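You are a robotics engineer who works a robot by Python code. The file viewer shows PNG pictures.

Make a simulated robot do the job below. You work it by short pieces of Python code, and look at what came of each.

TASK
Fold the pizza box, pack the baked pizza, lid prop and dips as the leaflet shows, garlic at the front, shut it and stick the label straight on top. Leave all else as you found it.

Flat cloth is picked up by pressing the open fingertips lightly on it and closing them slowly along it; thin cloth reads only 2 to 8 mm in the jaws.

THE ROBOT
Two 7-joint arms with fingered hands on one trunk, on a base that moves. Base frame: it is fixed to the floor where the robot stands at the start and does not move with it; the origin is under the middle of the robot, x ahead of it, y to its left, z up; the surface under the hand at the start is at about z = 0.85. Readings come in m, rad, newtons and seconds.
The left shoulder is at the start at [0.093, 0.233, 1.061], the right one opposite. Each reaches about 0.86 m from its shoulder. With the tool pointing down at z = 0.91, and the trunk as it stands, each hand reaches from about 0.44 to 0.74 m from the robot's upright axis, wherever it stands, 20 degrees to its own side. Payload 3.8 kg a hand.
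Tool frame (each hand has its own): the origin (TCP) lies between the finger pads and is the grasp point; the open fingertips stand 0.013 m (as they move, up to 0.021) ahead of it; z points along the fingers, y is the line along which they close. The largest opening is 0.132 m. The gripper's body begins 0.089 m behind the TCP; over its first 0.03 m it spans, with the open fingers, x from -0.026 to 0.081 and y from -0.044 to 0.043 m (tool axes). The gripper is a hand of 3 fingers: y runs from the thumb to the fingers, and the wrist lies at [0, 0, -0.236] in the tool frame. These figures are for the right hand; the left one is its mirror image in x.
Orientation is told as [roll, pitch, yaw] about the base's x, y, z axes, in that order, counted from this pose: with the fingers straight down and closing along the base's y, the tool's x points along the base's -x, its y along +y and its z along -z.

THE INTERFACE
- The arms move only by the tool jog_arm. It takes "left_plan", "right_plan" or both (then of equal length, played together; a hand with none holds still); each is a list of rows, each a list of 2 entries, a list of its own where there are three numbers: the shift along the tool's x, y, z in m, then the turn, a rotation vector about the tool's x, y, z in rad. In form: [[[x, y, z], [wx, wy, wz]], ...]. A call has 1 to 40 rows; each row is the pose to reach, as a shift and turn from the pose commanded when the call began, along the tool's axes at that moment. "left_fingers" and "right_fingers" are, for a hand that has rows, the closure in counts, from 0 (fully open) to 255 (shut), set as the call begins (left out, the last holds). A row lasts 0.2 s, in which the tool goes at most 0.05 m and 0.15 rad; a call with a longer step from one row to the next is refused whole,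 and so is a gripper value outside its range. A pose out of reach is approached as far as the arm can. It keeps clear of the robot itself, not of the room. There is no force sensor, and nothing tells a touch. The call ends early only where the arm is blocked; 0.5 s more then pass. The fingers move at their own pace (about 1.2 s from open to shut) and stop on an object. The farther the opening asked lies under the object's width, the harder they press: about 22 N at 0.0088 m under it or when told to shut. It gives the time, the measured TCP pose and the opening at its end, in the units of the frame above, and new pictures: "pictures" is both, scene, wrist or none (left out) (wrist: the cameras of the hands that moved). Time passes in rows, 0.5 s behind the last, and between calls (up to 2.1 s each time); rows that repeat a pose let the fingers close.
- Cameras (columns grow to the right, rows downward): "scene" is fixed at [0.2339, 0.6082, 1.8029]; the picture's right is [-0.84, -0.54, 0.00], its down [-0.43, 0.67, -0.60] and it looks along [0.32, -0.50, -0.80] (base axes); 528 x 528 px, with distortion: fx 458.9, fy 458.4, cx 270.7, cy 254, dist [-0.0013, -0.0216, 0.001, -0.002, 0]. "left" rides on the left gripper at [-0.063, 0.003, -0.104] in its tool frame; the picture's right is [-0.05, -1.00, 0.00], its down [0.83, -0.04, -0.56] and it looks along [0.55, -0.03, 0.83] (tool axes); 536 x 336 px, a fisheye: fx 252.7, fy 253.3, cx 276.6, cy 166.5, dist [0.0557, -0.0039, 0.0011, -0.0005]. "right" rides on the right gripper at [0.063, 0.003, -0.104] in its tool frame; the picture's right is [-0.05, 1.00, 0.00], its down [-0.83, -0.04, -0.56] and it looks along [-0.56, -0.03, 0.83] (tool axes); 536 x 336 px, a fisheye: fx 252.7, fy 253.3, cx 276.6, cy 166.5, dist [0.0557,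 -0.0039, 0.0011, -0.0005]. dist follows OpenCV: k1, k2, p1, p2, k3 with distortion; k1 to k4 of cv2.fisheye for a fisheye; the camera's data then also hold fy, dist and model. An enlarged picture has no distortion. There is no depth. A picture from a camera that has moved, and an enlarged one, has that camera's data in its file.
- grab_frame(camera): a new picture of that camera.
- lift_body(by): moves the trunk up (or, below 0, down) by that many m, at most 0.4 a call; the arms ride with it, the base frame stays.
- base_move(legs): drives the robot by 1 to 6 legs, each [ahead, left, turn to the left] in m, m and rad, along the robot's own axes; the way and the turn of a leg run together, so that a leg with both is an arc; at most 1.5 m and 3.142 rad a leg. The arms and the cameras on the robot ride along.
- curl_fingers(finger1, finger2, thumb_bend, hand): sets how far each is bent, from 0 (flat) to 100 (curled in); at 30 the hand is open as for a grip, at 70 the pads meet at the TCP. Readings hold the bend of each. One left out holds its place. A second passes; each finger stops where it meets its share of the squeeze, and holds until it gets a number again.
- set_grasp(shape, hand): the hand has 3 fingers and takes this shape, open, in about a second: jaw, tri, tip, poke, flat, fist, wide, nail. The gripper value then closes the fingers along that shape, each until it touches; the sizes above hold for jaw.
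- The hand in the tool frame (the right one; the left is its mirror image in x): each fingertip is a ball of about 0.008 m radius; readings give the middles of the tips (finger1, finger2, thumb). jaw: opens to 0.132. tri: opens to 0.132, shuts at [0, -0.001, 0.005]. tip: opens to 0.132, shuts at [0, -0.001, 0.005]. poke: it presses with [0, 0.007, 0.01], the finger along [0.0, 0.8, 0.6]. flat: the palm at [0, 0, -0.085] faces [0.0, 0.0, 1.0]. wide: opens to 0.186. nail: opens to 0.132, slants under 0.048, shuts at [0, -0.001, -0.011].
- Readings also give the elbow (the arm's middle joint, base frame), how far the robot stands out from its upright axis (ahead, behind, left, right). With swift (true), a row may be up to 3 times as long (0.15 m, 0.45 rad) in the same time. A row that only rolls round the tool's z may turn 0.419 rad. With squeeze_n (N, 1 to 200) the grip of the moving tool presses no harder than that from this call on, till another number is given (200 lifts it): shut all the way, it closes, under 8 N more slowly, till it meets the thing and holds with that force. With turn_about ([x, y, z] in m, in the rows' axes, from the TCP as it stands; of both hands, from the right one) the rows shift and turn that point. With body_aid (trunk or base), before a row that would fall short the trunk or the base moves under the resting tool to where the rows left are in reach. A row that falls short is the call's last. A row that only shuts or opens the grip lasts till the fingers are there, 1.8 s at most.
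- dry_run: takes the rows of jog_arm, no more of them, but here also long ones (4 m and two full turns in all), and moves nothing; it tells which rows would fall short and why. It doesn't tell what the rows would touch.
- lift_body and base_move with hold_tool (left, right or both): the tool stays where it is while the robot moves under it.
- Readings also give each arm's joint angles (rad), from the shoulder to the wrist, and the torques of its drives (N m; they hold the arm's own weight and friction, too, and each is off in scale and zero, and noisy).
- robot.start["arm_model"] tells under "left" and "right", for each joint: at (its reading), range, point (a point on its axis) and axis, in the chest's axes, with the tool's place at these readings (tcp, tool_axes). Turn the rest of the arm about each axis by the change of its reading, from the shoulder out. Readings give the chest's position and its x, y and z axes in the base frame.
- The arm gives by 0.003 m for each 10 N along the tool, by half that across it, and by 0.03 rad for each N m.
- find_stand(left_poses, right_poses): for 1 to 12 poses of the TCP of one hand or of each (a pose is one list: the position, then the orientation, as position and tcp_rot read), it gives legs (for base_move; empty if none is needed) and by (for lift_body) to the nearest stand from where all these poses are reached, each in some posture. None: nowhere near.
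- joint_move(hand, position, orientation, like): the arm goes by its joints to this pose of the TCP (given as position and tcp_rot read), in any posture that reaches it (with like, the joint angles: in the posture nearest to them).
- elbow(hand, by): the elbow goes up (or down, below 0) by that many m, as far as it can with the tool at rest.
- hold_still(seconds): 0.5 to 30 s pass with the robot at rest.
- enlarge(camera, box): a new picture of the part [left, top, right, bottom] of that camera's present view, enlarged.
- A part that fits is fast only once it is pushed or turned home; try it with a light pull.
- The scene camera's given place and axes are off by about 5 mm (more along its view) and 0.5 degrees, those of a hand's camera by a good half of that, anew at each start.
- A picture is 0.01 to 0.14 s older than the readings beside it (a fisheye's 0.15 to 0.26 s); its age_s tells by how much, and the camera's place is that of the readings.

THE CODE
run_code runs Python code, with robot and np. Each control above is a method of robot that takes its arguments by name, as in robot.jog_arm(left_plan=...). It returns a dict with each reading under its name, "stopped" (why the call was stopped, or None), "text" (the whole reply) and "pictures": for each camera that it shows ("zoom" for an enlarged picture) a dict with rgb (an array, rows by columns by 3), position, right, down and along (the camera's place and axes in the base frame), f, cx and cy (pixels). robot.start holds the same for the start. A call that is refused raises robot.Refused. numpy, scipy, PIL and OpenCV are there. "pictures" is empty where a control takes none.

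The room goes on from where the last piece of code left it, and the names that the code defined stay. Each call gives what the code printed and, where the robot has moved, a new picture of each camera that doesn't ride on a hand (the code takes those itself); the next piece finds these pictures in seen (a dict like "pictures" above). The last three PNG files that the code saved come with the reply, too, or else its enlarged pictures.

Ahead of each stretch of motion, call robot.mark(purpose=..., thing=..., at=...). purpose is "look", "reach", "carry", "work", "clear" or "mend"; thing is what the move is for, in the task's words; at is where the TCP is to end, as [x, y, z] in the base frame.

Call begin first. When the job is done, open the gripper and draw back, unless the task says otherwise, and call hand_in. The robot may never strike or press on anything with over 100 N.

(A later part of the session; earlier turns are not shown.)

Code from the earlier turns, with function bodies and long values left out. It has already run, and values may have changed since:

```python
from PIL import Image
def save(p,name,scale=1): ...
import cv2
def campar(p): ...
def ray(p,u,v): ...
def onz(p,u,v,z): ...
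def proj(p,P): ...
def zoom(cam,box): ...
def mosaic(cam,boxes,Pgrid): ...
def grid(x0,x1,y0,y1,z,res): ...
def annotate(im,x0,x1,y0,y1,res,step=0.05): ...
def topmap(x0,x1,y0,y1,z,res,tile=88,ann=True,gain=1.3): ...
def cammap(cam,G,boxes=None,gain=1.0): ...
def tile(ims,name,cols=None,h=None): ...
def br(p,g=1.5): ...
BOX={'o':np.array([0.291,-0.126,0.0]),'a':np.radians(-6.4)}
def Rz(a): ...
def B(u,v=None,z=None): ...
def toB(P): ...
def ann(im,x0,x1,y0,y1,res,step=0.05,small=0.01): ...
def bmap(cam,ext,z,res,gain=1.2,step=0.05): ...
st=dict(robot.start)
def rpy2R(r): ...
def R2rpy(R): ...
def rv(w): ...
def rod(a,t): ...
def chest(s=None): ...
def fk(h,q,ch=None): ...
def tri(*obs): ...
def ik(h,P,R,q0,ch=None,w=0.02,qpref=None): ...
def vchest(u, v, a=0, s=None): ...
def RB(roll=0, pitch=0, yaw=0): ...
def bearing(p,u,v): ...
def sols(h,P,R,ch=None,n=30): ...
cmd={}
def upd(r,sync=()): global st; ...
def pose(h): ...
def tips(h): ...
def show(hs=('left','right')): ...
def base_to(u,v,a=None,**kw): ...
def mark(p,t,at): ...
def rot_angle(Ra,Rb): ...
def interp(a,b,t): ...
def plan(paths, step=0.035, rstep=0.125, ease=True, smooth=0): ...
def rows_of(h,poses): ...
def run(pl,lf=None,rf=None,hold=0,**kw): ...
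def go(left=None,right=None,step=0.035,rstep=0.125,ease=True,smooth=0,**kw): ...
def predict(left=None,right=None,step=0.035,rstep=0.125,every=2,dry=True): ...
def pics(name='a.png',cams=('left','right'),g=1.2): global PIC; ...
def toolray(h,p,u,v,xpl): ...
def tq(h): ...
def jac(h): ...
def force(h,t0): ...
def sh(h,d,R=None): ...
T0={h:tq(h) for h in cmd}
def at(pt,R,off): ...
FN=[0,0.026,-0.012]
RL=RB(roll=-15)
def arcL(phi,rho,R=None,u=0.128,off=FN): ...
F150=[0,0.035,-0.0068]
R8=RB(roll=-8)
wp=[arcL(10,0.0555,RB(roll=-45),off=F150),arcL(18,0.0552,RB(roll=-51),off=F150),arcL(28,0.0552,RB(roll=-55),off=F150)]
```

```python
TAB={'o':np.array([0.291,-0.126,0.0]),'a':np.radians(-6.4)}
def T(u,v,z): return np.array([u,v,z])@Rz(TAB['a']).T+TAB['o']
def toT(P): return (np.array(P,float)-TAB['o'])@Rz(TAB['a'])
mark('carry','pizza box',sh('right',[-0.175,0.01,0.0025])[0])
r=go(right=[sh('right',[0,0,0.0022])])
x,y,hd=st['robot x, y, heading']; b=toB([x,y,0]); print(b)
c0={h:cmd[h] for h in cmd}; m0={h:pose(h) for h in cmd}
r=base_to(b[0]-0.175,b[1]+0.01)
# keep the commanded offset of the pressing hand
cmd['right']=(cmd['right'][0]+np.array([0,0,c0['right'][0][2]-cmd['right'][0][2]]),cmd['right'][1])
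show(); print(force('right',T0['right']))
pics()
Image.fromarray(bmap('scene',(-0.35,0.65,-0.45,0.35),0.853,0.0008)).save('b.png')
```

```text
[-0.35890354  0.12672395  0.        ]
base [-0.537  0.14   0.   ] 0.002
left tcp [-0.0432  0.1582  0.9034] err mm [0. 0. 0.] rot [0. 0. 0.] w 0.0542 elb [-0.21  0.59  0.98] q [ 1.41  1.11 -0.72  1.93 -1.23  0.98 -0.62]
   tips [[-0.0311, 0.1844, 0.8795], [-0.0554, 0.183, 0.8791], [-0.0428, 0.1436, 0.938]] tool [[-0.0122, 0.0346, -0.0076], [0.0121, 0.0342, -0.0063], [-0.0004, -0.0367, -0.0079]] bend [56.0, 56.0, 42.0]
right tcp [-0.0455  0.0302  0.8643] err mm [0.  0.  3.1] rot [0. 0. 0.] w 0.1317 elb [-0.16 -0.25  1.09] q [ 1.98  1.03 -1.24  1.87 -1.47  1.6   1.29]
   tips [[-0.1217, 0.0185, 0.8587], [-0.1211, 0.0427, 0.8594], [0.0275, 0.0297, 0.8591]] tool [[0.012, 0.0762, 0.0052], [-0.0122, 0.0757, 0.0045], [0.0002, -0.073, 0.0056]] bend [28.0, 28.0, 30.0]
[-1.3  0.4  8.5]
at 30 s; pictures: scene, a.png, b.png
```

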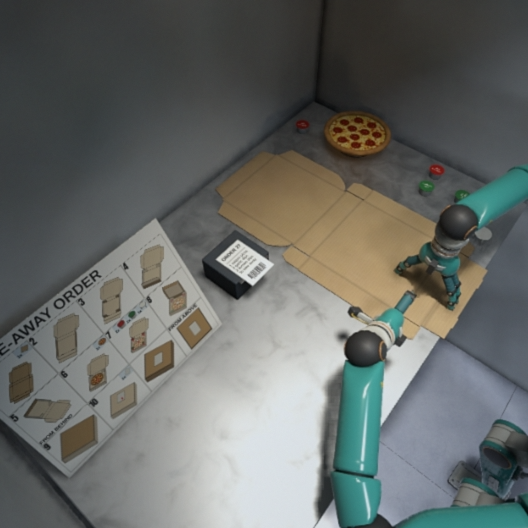

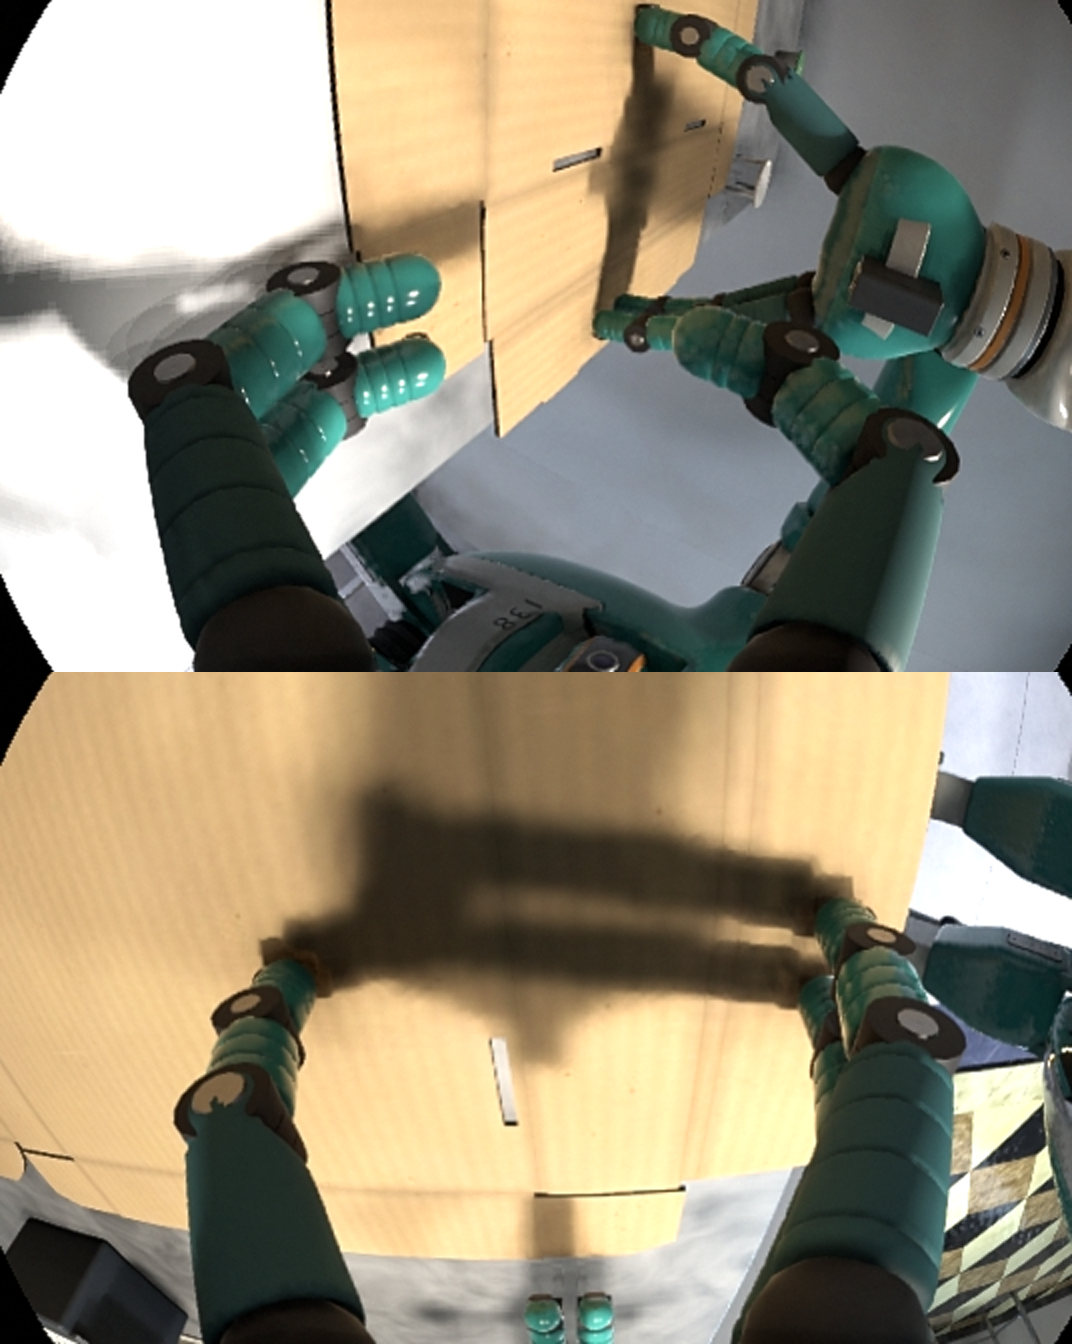

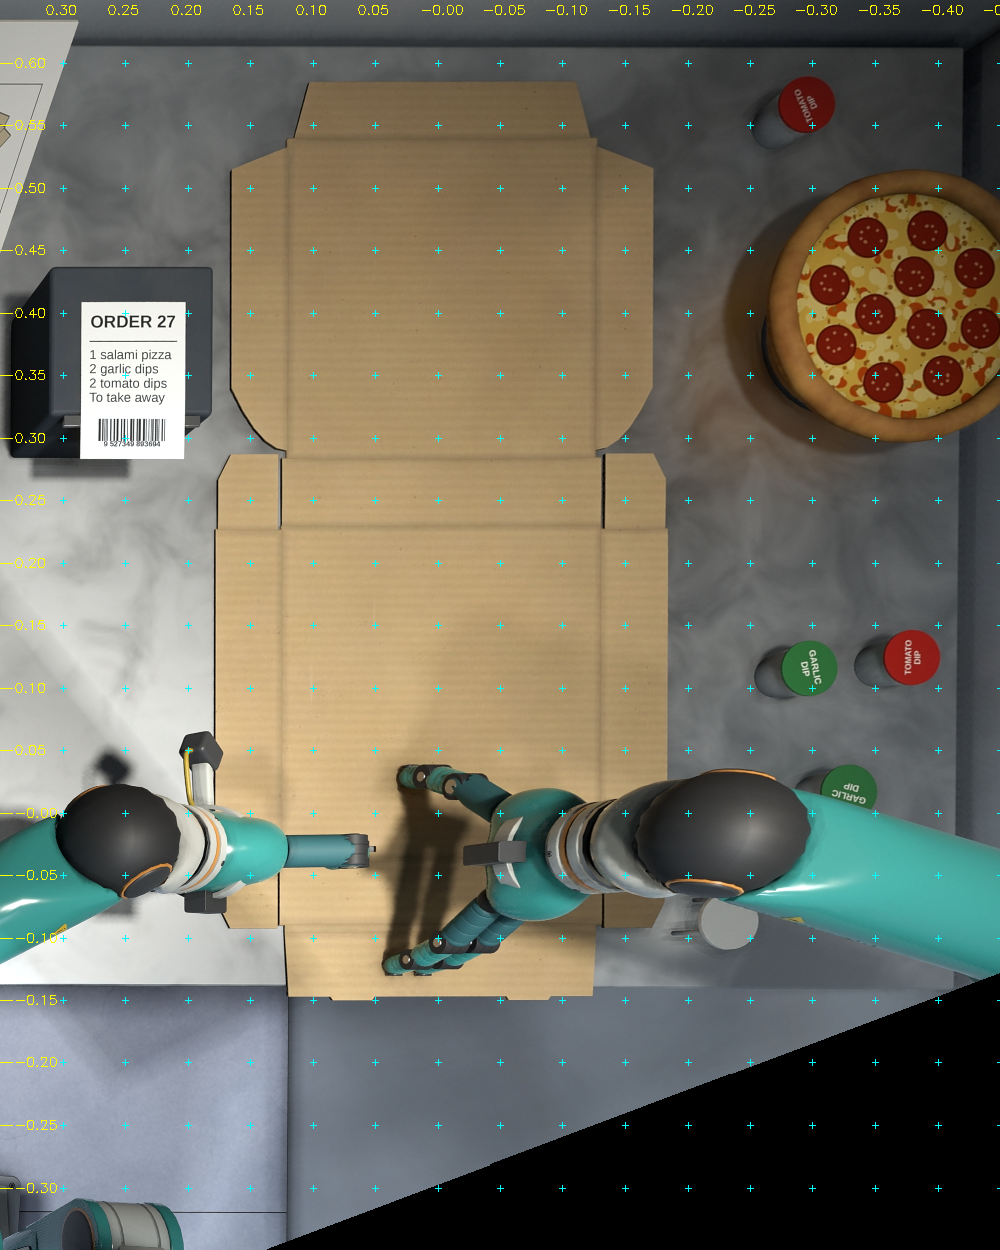

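```python
p=PIC['right']
for uv in ((497,1039-672),(511,1124-672),(535,1194-672),(683,1188-672)):
    print(toB(onz(p,uv[0]/2,uv[1]/2,0.853)).round(4))
p=PIC['left']
for uv in ((554,165),(600,153),(686,128),(704,123)):
    print(toB(onz(p,uv[0]/2,uv[1]/2,0.853)).round(4))
BOX['o']=B(-0.034,0.001,0); BOX['a']+=0.006
Image.fromarray(np.hstack([bmap(c,(-0.15,0.35,-0.2,0.2),0.853,0.0007) for c in('left','right')])).save('a.png')
```

```text
[-0.0277  0.0542  0.853 ]
[-0.0279  0.0899  0.853 ]
[-0.0327  0.1303  0.853 ]
[-0.0902  0.1312  0.853 ]
[-0.0315  0.0888  0.853 ]
[-0.0324  0.0535  0.853 ]
[-0.0321 -0.0507  0.853 ]
[-0.0319 -0.084   0.853 ]
at 30 s; pictures: a.png
```

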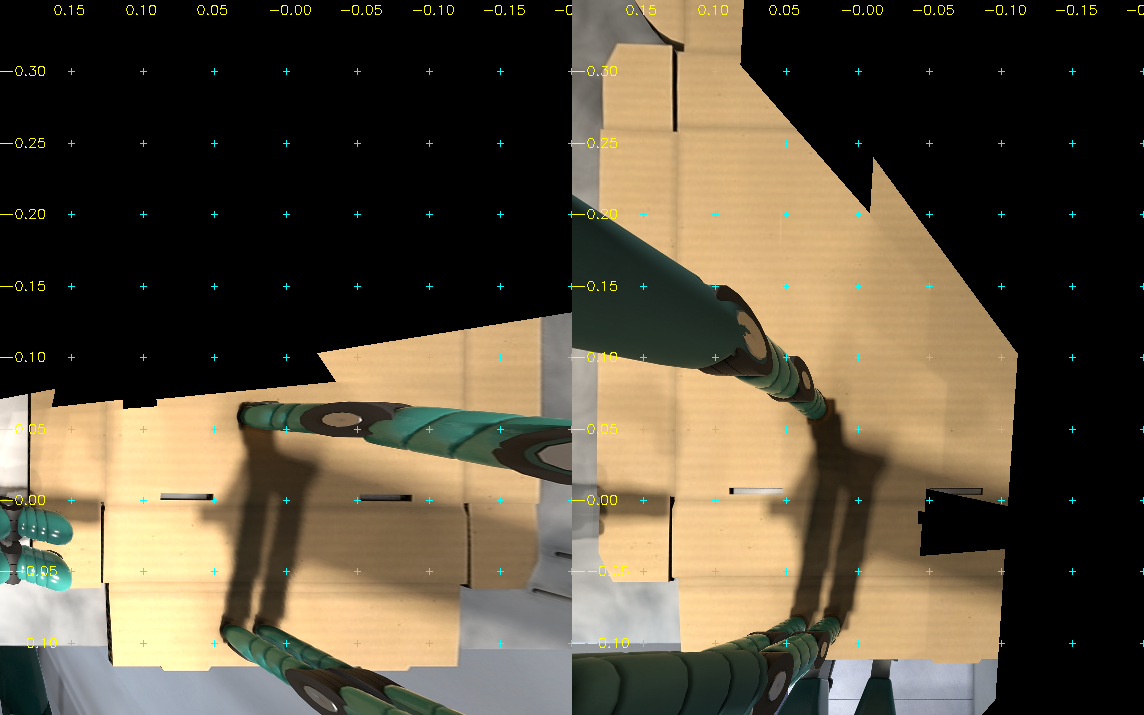

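```python
Rs=RB(yaw=184.6,pitch=-3,roll=-0.5)
Lpre=at((-0.125,0.225,0.885),RB(roll=-35),F150)
Rp=[sh('right',[0,0,0.016]),(B(0.017,0,0.877),Rs),(B(0.016,0,0.8637),Rs)]
Lp=[interp(cmd['left'],Lpre,0.1),interp(cmd['left'],Lpre,0.9),Lpre]
predict(left=Lp,right=Rp,dry=False)
mark('reach','pizza box slots',Rp[-1][0])
r=go(left=Lp,right=Rp,step=[0.015,0.03,0.008],rstep=0.14)
mark('carry','pizza box',B(-0.115,0,0.8637))
r=go(right=[(B(0.005,0,0.8637),Rs),(B(-0.035,0,0.8637),Rs)],step=[0.006,0.012])
show(); pics()
```

```text
left 16 rows; min v 0.328 err 0.0 0.0 margin 0.15 end q [ 1.57  1.28 -0.79  2.36 -1.39  1.15 -0.13] elb [-0.19  0.61  1.04]
right 16 rows; min v -0.263 err 0.0 0.0 margin 0.37 end q [ 1.94  1.08 -1.2   1.83 -1.53  1.61 -0.46] elb [-0.13 -0.26  1.08]
left tcp [-0.1254  0.1925  0.8991] err mm [-0.4  0.1 -0.4] rot [ 0.002 -0.003 -0.006] w 0.0542 elb [-0.19  0.62  1.03] q [ 1.55  1.28 -0.78  2.37 -1.4   1.15 -0.13]
   tips [[-0.1129, 0.2252, 0.8856], [-0.1372, 0.2242, 0.8847], [-0.1252, 0.1669, 0.9266]] tool [[-0.0122, 0.0346, -0.0076], [0.0121, 0.0342, -0.0063], [-0.0004, -0.0367, -0.0079]] bend [56.0, 56.0, 42.0]
right tcp [-0.0336 -0.002   0.8679] err mm [ 1.4 -2.   4.2] rot [ 0.003 -0.004  0.001] w 0.131 elb [-0.15 -0.28  1.08] q [ 1.91  1.14 -1.16  2.04 -1.52  1.62 -0.31]
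   tips [[-0.0151, -0.0744, 0.8636], [-0.0397, -0.077, 0.8634], [-0.0396, 0.0731, 0.863]] tool [[0.0124, 0.0736, 0.0057], [-0.0123, 0.0742, 0.0046], [-0.0001, -0.0754, 0.0041]] bend [30.0, 30.0, 31.0]
at 36 s; pictures: scene, a.png
```

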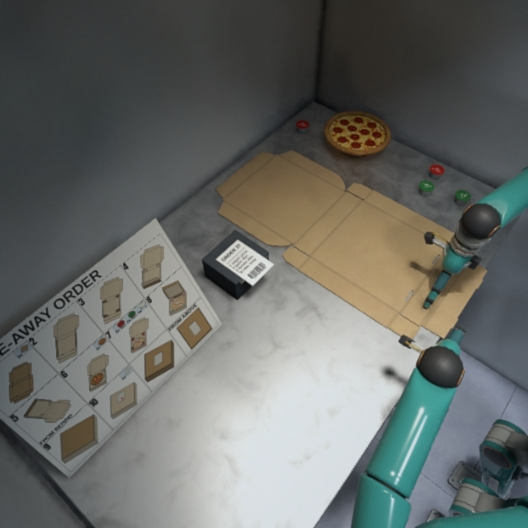

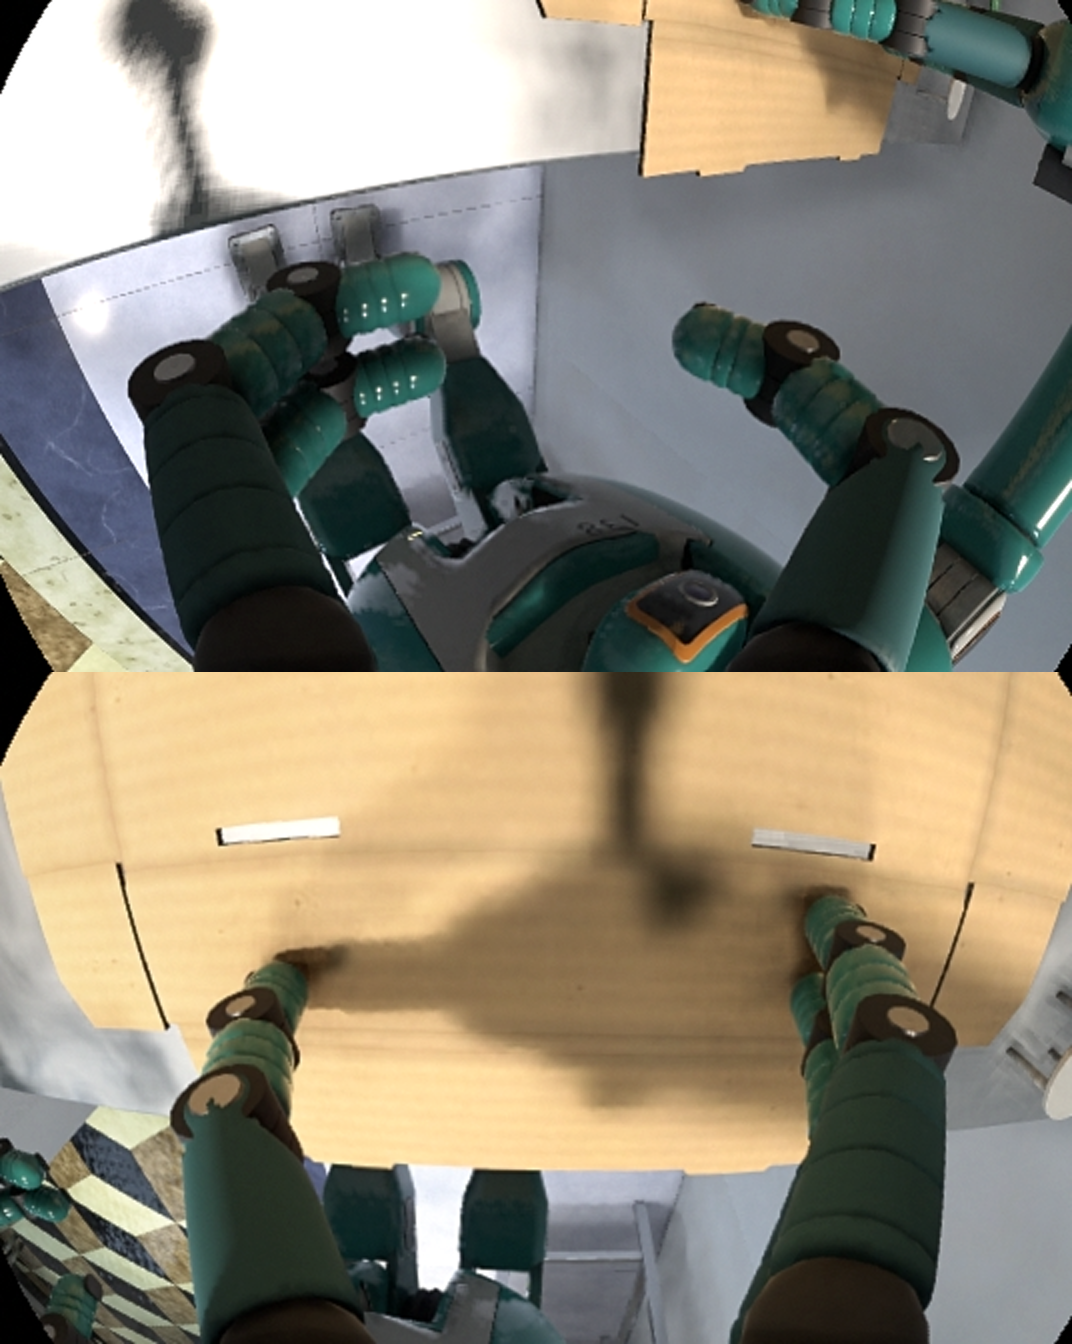

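```python
GS={'left':[],'right':[]}
def gsample(*hs):
    for h in hs: GS[h].append((np.array(st[h+'_joint angles']),tq(h),chest()[1]))
gsample('left','right')
cmd['right']=(cmd['right'][0]+np.array([0,0,0.004]),cmd['right'][1])
mark('mend','pizza box slots',B(0.013,0,0.8635))
T0['right']=tq('right')
r=go(right=[(B(0.0135,0,0.868),Rs),(B(0.013,0,0.8633),Rs)],step=[0.025,0.004],ease=False)
show(('right',))
mark('carry','pizza box',B(-0.115,0,0.8635))
r=go(right=[(B(0.005,0,0.8633),Rs),(B(-0.03,0,0.8633),Rs)],step=[0.005,0.012])
show(('right',)); print(force('right',T0['right'])); pics(cams=('right',))
```

```text
right tcp [0.0137 0.     0.8648] err mm [0.7 0.  1.5] rot [ 0.004  0.    -0.   ] w 0.1321 elb [-0.13 -0.27  1.09] q [ 1.93  1.08 -1.2   1.84 -1.53  1.6  -0.45]
   tips [[0.0313, -0.0727, 0.8615], [0.0076, -0.075, 0.8602], [0.0078, 0.0751, 0.86]] tool [[0.0115, 0.0738, 0.0046], [-0.0123, 0.0742, 0.0046], [-0.0001, -0.0754, 0.0041]] bend [30.0, 30.0, 30.0]
right tcp [-2.82e-02 -1.00e-04  8.65e-01] err mm [ 1.8 -0.1  1.7] rot [ 0.003 -0.005 -0.001] w 0.1309 elb [-0.14 -0.28  1.09] q [ 1.92  1.13 -1.18  2.02 -1.52  1.6  -0.33]
   tips [[-0.0107, -0.0728, 0.8618], [-0.0336, -0.0758, 0.8597], [-0.034, 0.075, 0.8601]] tool [[0.0115, 0.0738, 0.0046], [-0.0116, 0.075, 0.0054], [-0.0001, -0.0754, 0.0041]] bend [30.0, 29.0, 31.0]
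[2.3 0.6 4.5]
at 39 s; pictures: scene, a.png
```

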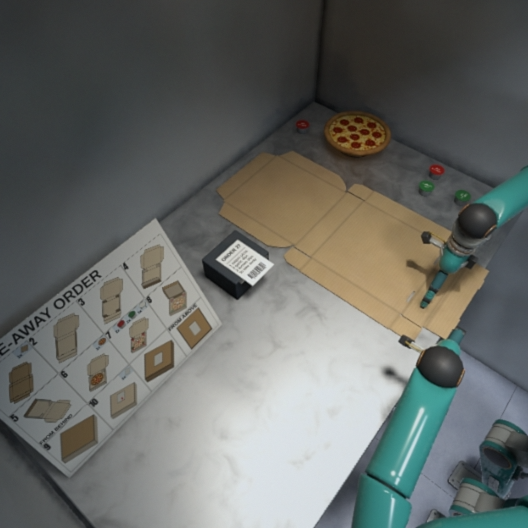

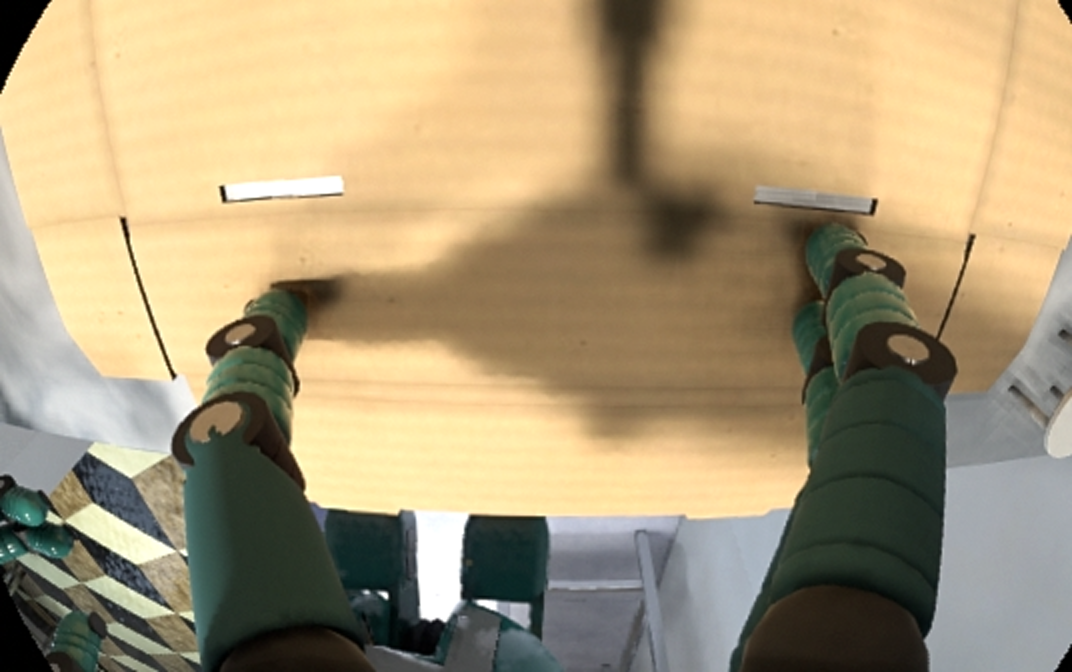

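```python
BOX['o']=B(-0.003,0,0)
RLe=RB(roll=-8,pitch=-25); RRe=RB(yaw=180,roll=8,pitch=-25)
Lh=at((0.327,0.158,0.875),RLe,[0.012,0.05,0.004]); Rh=at((0.327,-0.158,0.875),RRe,[-0.012,0.05,0.004])
for ub in(-0.50,-0.47,-0.44):
  b=toB(T(ub,0.12,0)); ch=vchest(b[0],b[1])
  for h,p in(('left',Lh),('right',Rh)):
    q,e,er,pts=ik(h,*p,np.array(st[h+'_joint angles']),ch,0.005); print(ub,h,q.round(2),round(e,3),toT(pts[3]).round(2))
```

```text
-0.5 left [ 2.19  0.21 -1.46  0.19 -1.46  1.11 -1.14] 0.008 [-0.1   0.24  1.08]
-0.5 right [ 1.98  0.82 -1.19  0.68 -1.62  1.21 -1.31] 0.0 [-0.09 -0.21  1.07]
-0.47 left [ 2.12  0.35 -1.21  0.55 -1.78  1.23 -0.93] 0.0 [-0.06  0.29  1.08]
-0.47 right [ 1.93  0.96 -1.18  0.99 -1.65  1.22 -1.14] 0.0 [-0.08 -0.25  1.07]
-0.44 left [ 2.08  0.49 -1.23  0.89 -1.83  1.27 -0.73] 0.0 [-0.02  0.34  1.08]
-0.44 right [ 1.9   1.07 -1.17  1.2  -1.67  1.22 -1.02] 0.0 [-0.07 -0.28  1.07]
at 39 s; pictures: none, as the robot has not moved
```

```python
mark('reach','pizza box rear ears',Lh[0])
r=go(right=[sh('right',[0.015,-0.005,0.03])],step=0.02)
r=upd(robot.set_grasp(shape='nail',hand='right'))
b=toB(T(-0.46,0.11,0)); r=base_to(b[0],b[1])
gsample('left','right')
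Lm=(B(0.15,0.14,0.915),interp(cmd['left'],Lh,0.6)[1]); Rm=(B(0.18,-0.07,0.905),interp(cmd['right'],Rh,0.6)[1])
predict(left=[Lm,Lh],right=[Rm,Rh],dry=False)
r=go(left=[Lm,Lh],right=[Rm,Rh],lf=90,rf=90,smooth=1.5)
gsample('left','right')
show(); pics()
Image.fromarray(np.hstack([bmap(c,(0.2,0.42,-0.22,0.22),0.853,0.0005) for c in('left','right')])).save('b.png')
```

```text
base [-0.42   0.118  0.   ] -0.007
left 13 rows; min v 0.142 err 0.0 0.0 margin 0.18 end q [ 2.08  0.45 -1.17  0.74 -1.85  1.26 -0.84] elb [-0.    0.32  1.07]
right 13 rows; min v -0.316 err 0.0 0.0 margin 0.37 end q [ 1.91  0.97 -1.14  1.06 -1.69  1.24 -1.08] elb [-0.04 -0.26  1.07]
left tcp [0.3331 0.1105 0.8893] err mm [-0.1  1.5 -0.7] rot [-0.003  0.005 -0.   ] w 0.0843 elb [-0.    0.32  1.07] q [ 2.08  0.45 -1.16  0.74 -1.85  1.27 -0.84]
   tips [[0.3492, 0.1603, 0.8824], [0.3278, 0.1603, 0.8734], [0.3315, 0.059, 0.8922]] tool [[-0.0118, 0.0511, 0.0058], [0.0114, 0.0511, 0.005], [0.0003, -0.0514, 0.0041]] bend [44.0, 44.0, 44.0]
right tcp [ 0.3325 -0.1099  0.8913] err mm [-0.8 -0.9  1.3] rot [ 0.003 -0.003  0.003] w 0.0833 elb [-0.04 -0.26  1.07] q [ 1.91  0.97 -1.12  1.06 -1.7   1.25 -1.09]
   tips [[0.3487, -0.159, 0.8858], [0.3267, -0.1583, 0.8755], [0.3317, -0.0591, 0.8929]] tool [[0.0123, 0.0503, 0.0047], [-0.012, 0.0496, 0.0048], [0.0, -0.0505, 0.0055]] bend [44.0, 44.0, 46.0]
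at 46 s; pictures: scene, a.png, b.png
```

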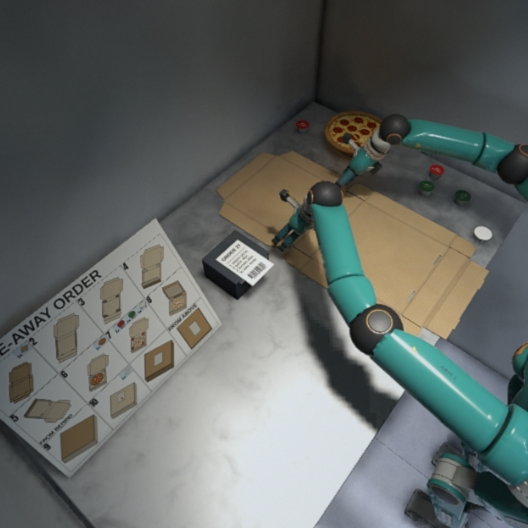

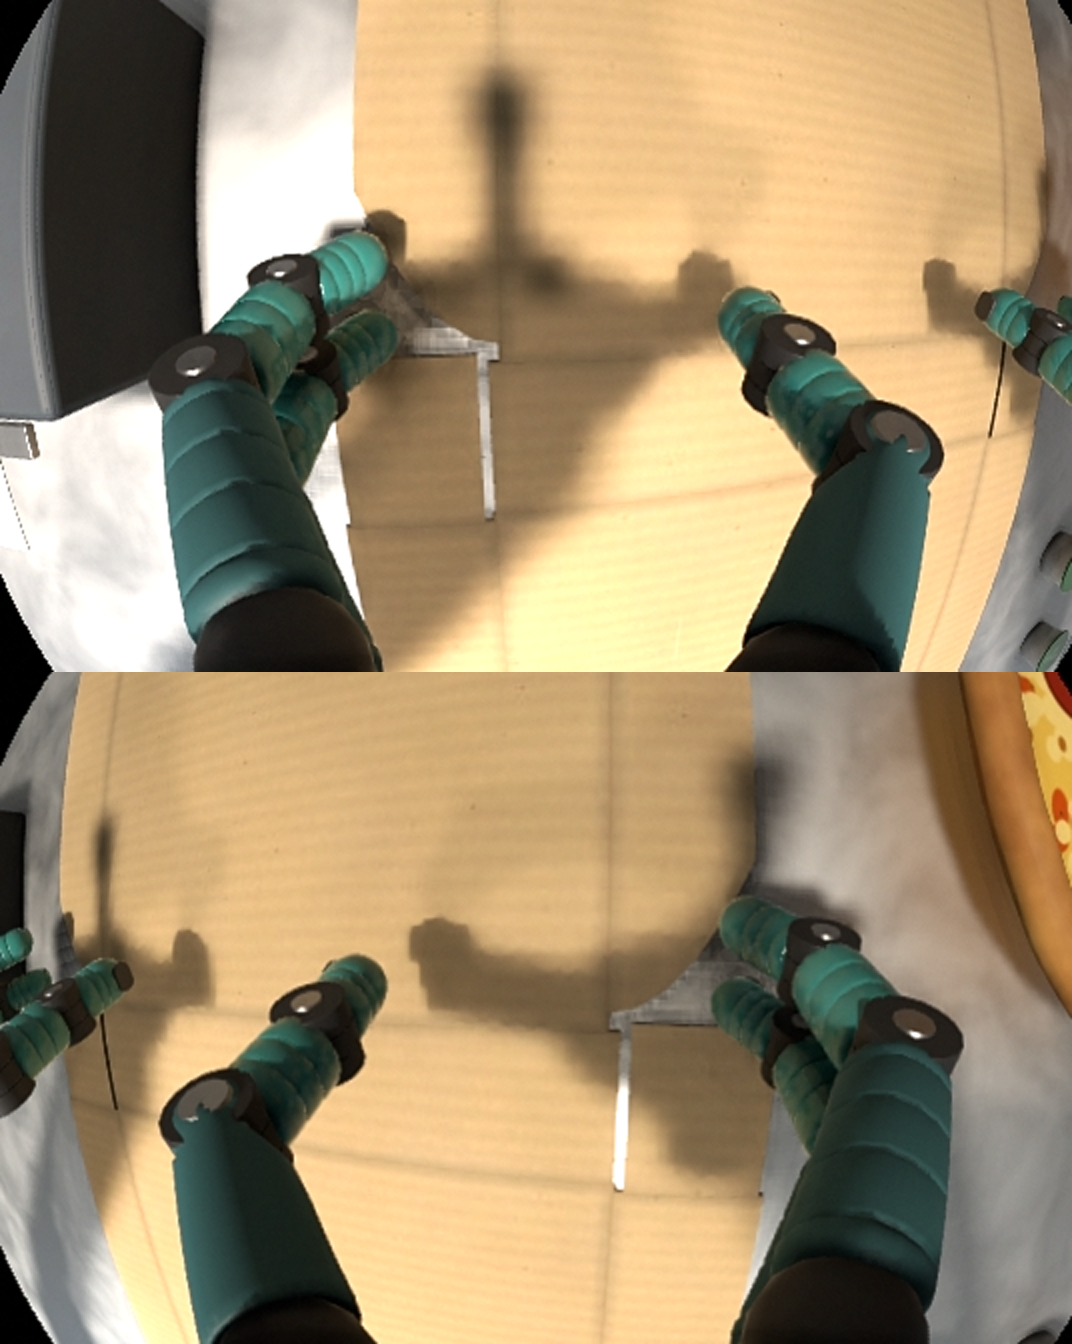

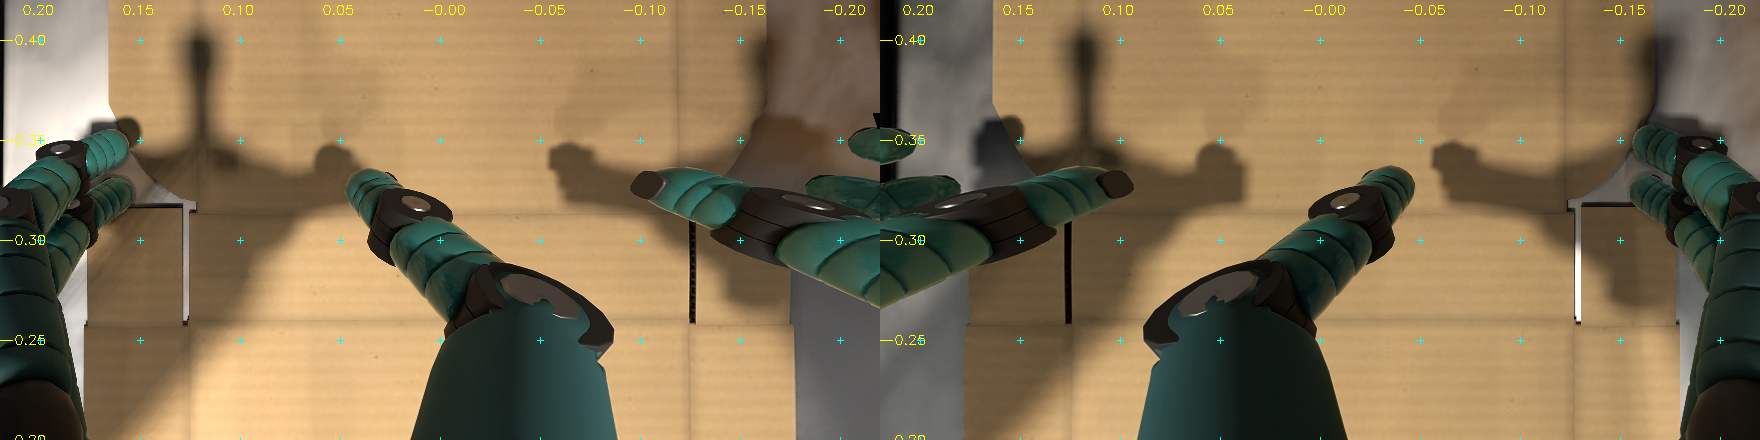

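```python
mark('carry','pizza box',sh('left',[-0.135,0,-0.016])[0])
r=go(left=[sh('left',[0.003,-0.002,-0.010]),sh('left',[0.002,-0.002,-0.016]),sh('left',[-0.005,-0.002,-0.016]),sh('left',[-0.065,-0.002,-0.016])],
     right=[sh('right',[0.003,0,-0.010]),sh('right',[0.002,0,-0.0168]),sh('right',[-0.005,0,-0.0168]),sh('right',[-0.065,0,-0.0168])],step=[0.01,0.006,0.007,0.014])
show(); pics()
```

```text
left tcp [0.2678 0.1075 0.8764] err mm [-0.5  0.4  2.4] rot [-0.001 -0.003 -0.003] w 0.0849 elb [-0.    0.38  1.06] q [ 2.    0.63 -1.19  1.24 -1.92  1.33 -0.53]
   tips [[0.2841, 0.1572, 0.8698], [0.2623, 0.1561, 0.8593], [0.266, 0.056, 0.8791]] tool [[-0.0118, 0.0511, 0.0058], [0.0124, 0.0499, 0.0062], [0.0003, -0.0514, 0.0041]] bend [44.0, 44.0, 44.0]
right tcp [ 0.2688 -0.1075  0.8762] err mm [0.5 1.5 3. ] rot [-0.003 -0.005  0.005] w 0.0854 elb [-0.07 -0.32  1.06] q [ 1.82  1.16 -1.11  1.48 -1.74  1.23 -0.86]
   tips [[0.2851, -0.1566, 0.871], [0.2642, -0.157, 0.8598], [0.2678, -0.0567, 0.8775]] tool [[0.0123, 0.0503, 0.0047], [-0.0114, 0.0507, 0.0059], [0.0, -0.0505, 0.0055]] bend [44.0, 44.0, 44.0]
at 49 s; pictures: scene, a.png
```

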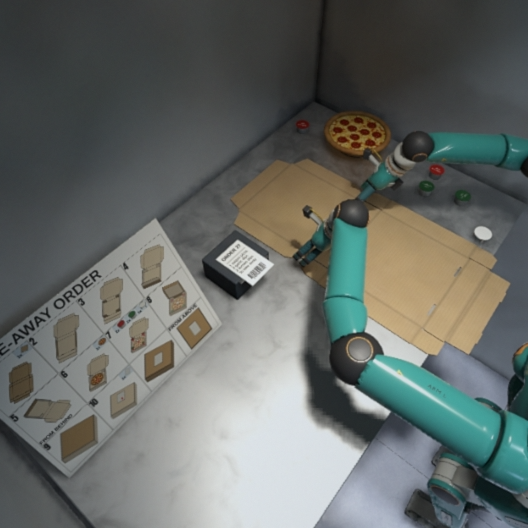

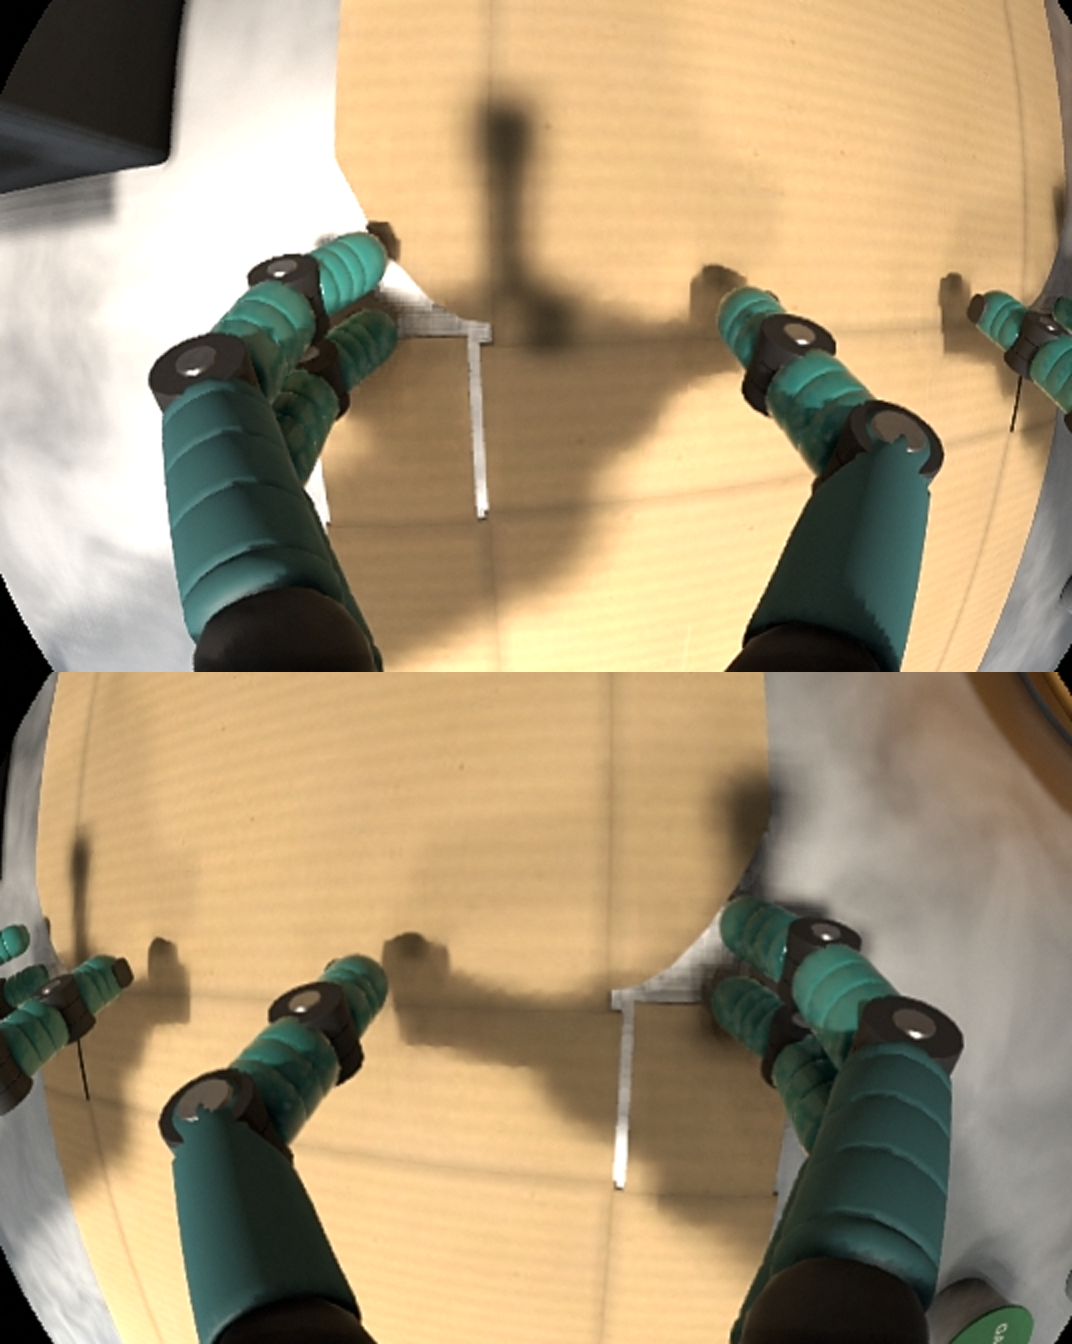

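```python
def drawtips(im,ext,res,z=None):
    for h in('left','right'):
        for t in tips(h): cv2.circle(im,(int((ext[3]-t[1])/res),int((ext[1]-t[0])/res)),int(0.008/res),(255,0,0),1)
    return im
ext=(0.17,0.34,-0.22,0.22)
Image.fromarray(np.vstack([drawtips(bmap(c,ext,0.853,0.0003,step=0.02),ext,0.0003) for c in('left','right')])).save('a.png')
Image.fromarray(bmap('scene',(-0.3,0.6,-0.3,0.3),0.853,0.0008)).save('b.png')
```

```text
at 49 s; pictures: a.png, b.png
```

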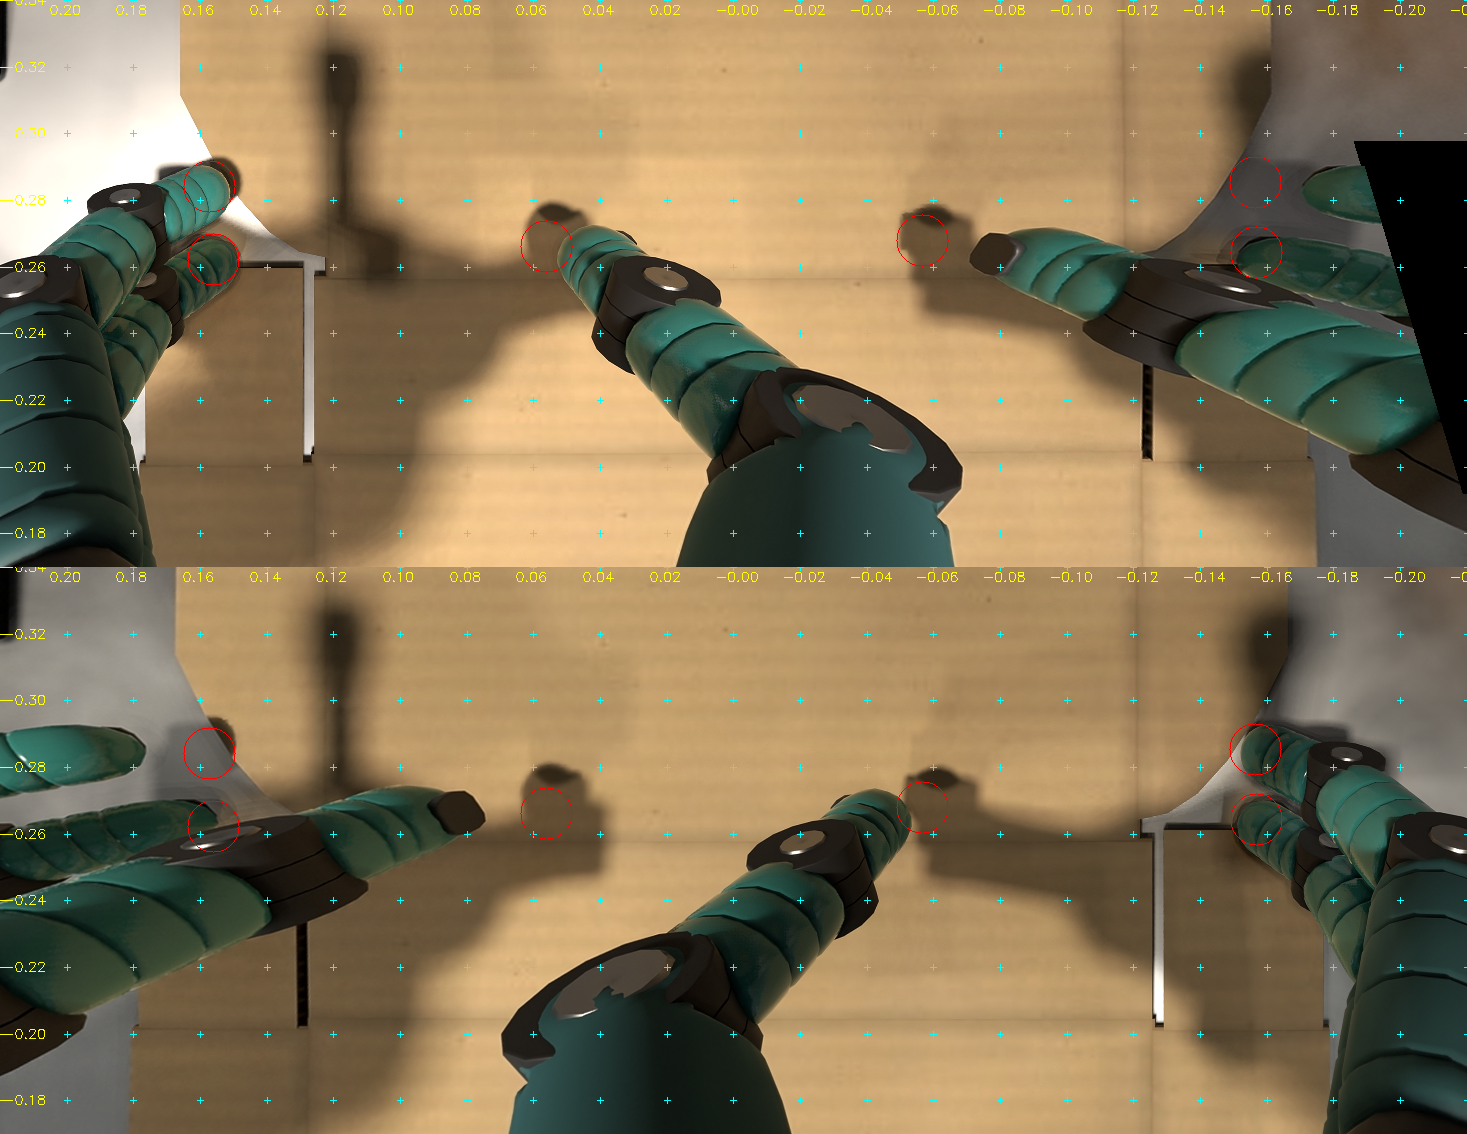

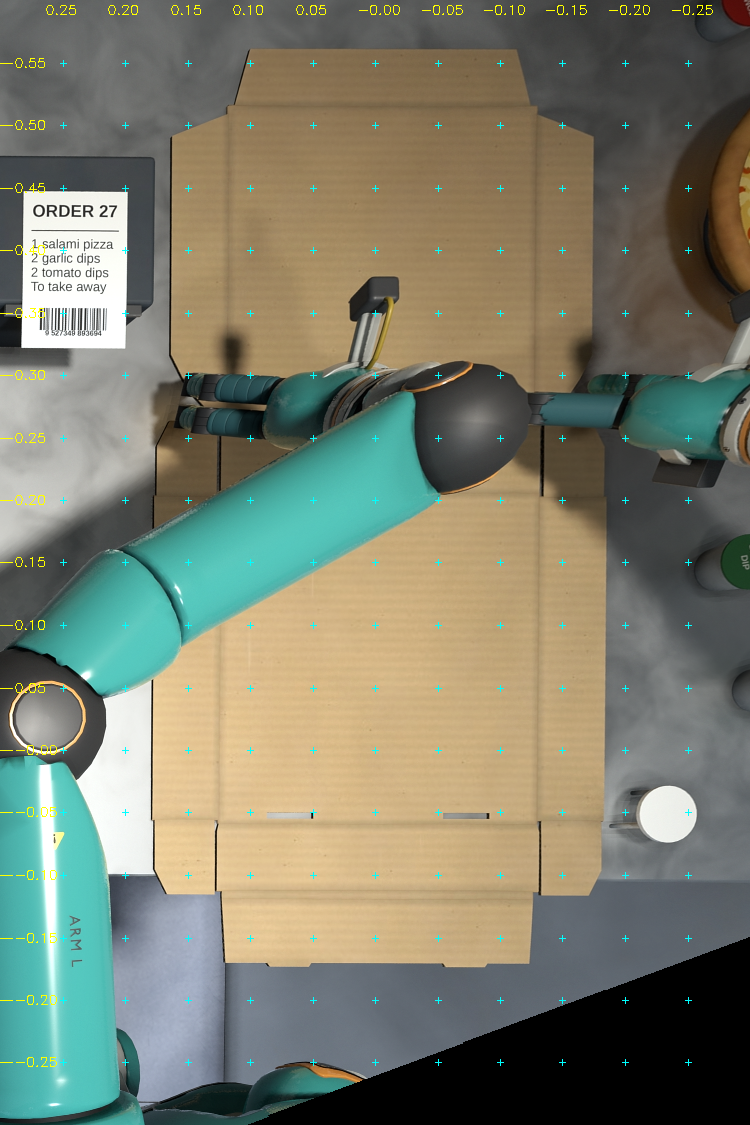

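```python
BOX['o']=B(-0.058,0.0,0)
x,y,hd=st['robot x, y, heading']; b=toB([x,y,0])
mark('carry','pizza box',sh('left',[-0.076,0,0])[0])
r=base_to(b[0]-0.076,b[1]+0.004)
show(); pics()
Image.fromarray(bmap('scene',(-0.3,0.6,-0.3,0.3),0.853,0.0008)).save('b.png')
```

```text
base [-0.436  0.119  0.   ] -0.004
left tcp [0.2499 0.1133 0.8757] err mm [0. 0. 0.] rot [0. 0. 0.] w 0.085 elb [-0.02  0.39  1.06] q [ 2.    0.63 -1.19  1.24 -1.91  1.33 -0.52]
   tips [[0.2658, 0.1632, 0.8692], [0.2441, 0.1646, 0.8593], [0.2486, 0.0618, 0.8782]] tool [[-0.0118, 0.0511, 0.0058], [0.0121, 0.0525, 0.0054], [0.0003, -0.0514, 0.0041]] bend [44.0, 44.0, 44.0]
right tcp [ 0.2498 -0.1042  0.8764] err mm [0. 0. 0.] rot [0. 0. 0.] w 0.0849 elb [-0.09 -0.31  1.06] q [ 1.81  1.16 -1.11  1.48 -1.74  1.23 -0.86]
   tips [[0.2659, -0.1533, 0.8711], [0.244, -0.1543, 0.8605], [0.249, -0.0534, 0.8778]] tool [[0.0123, 0.0503, 0.0047], [-0.0121, 0.0512, 0.0049], [0.0, -0.0505, 0.0055]] bend [44.0, 44.0, 44.0]
at 50 s; pictures: scene, a.png, b.png
```

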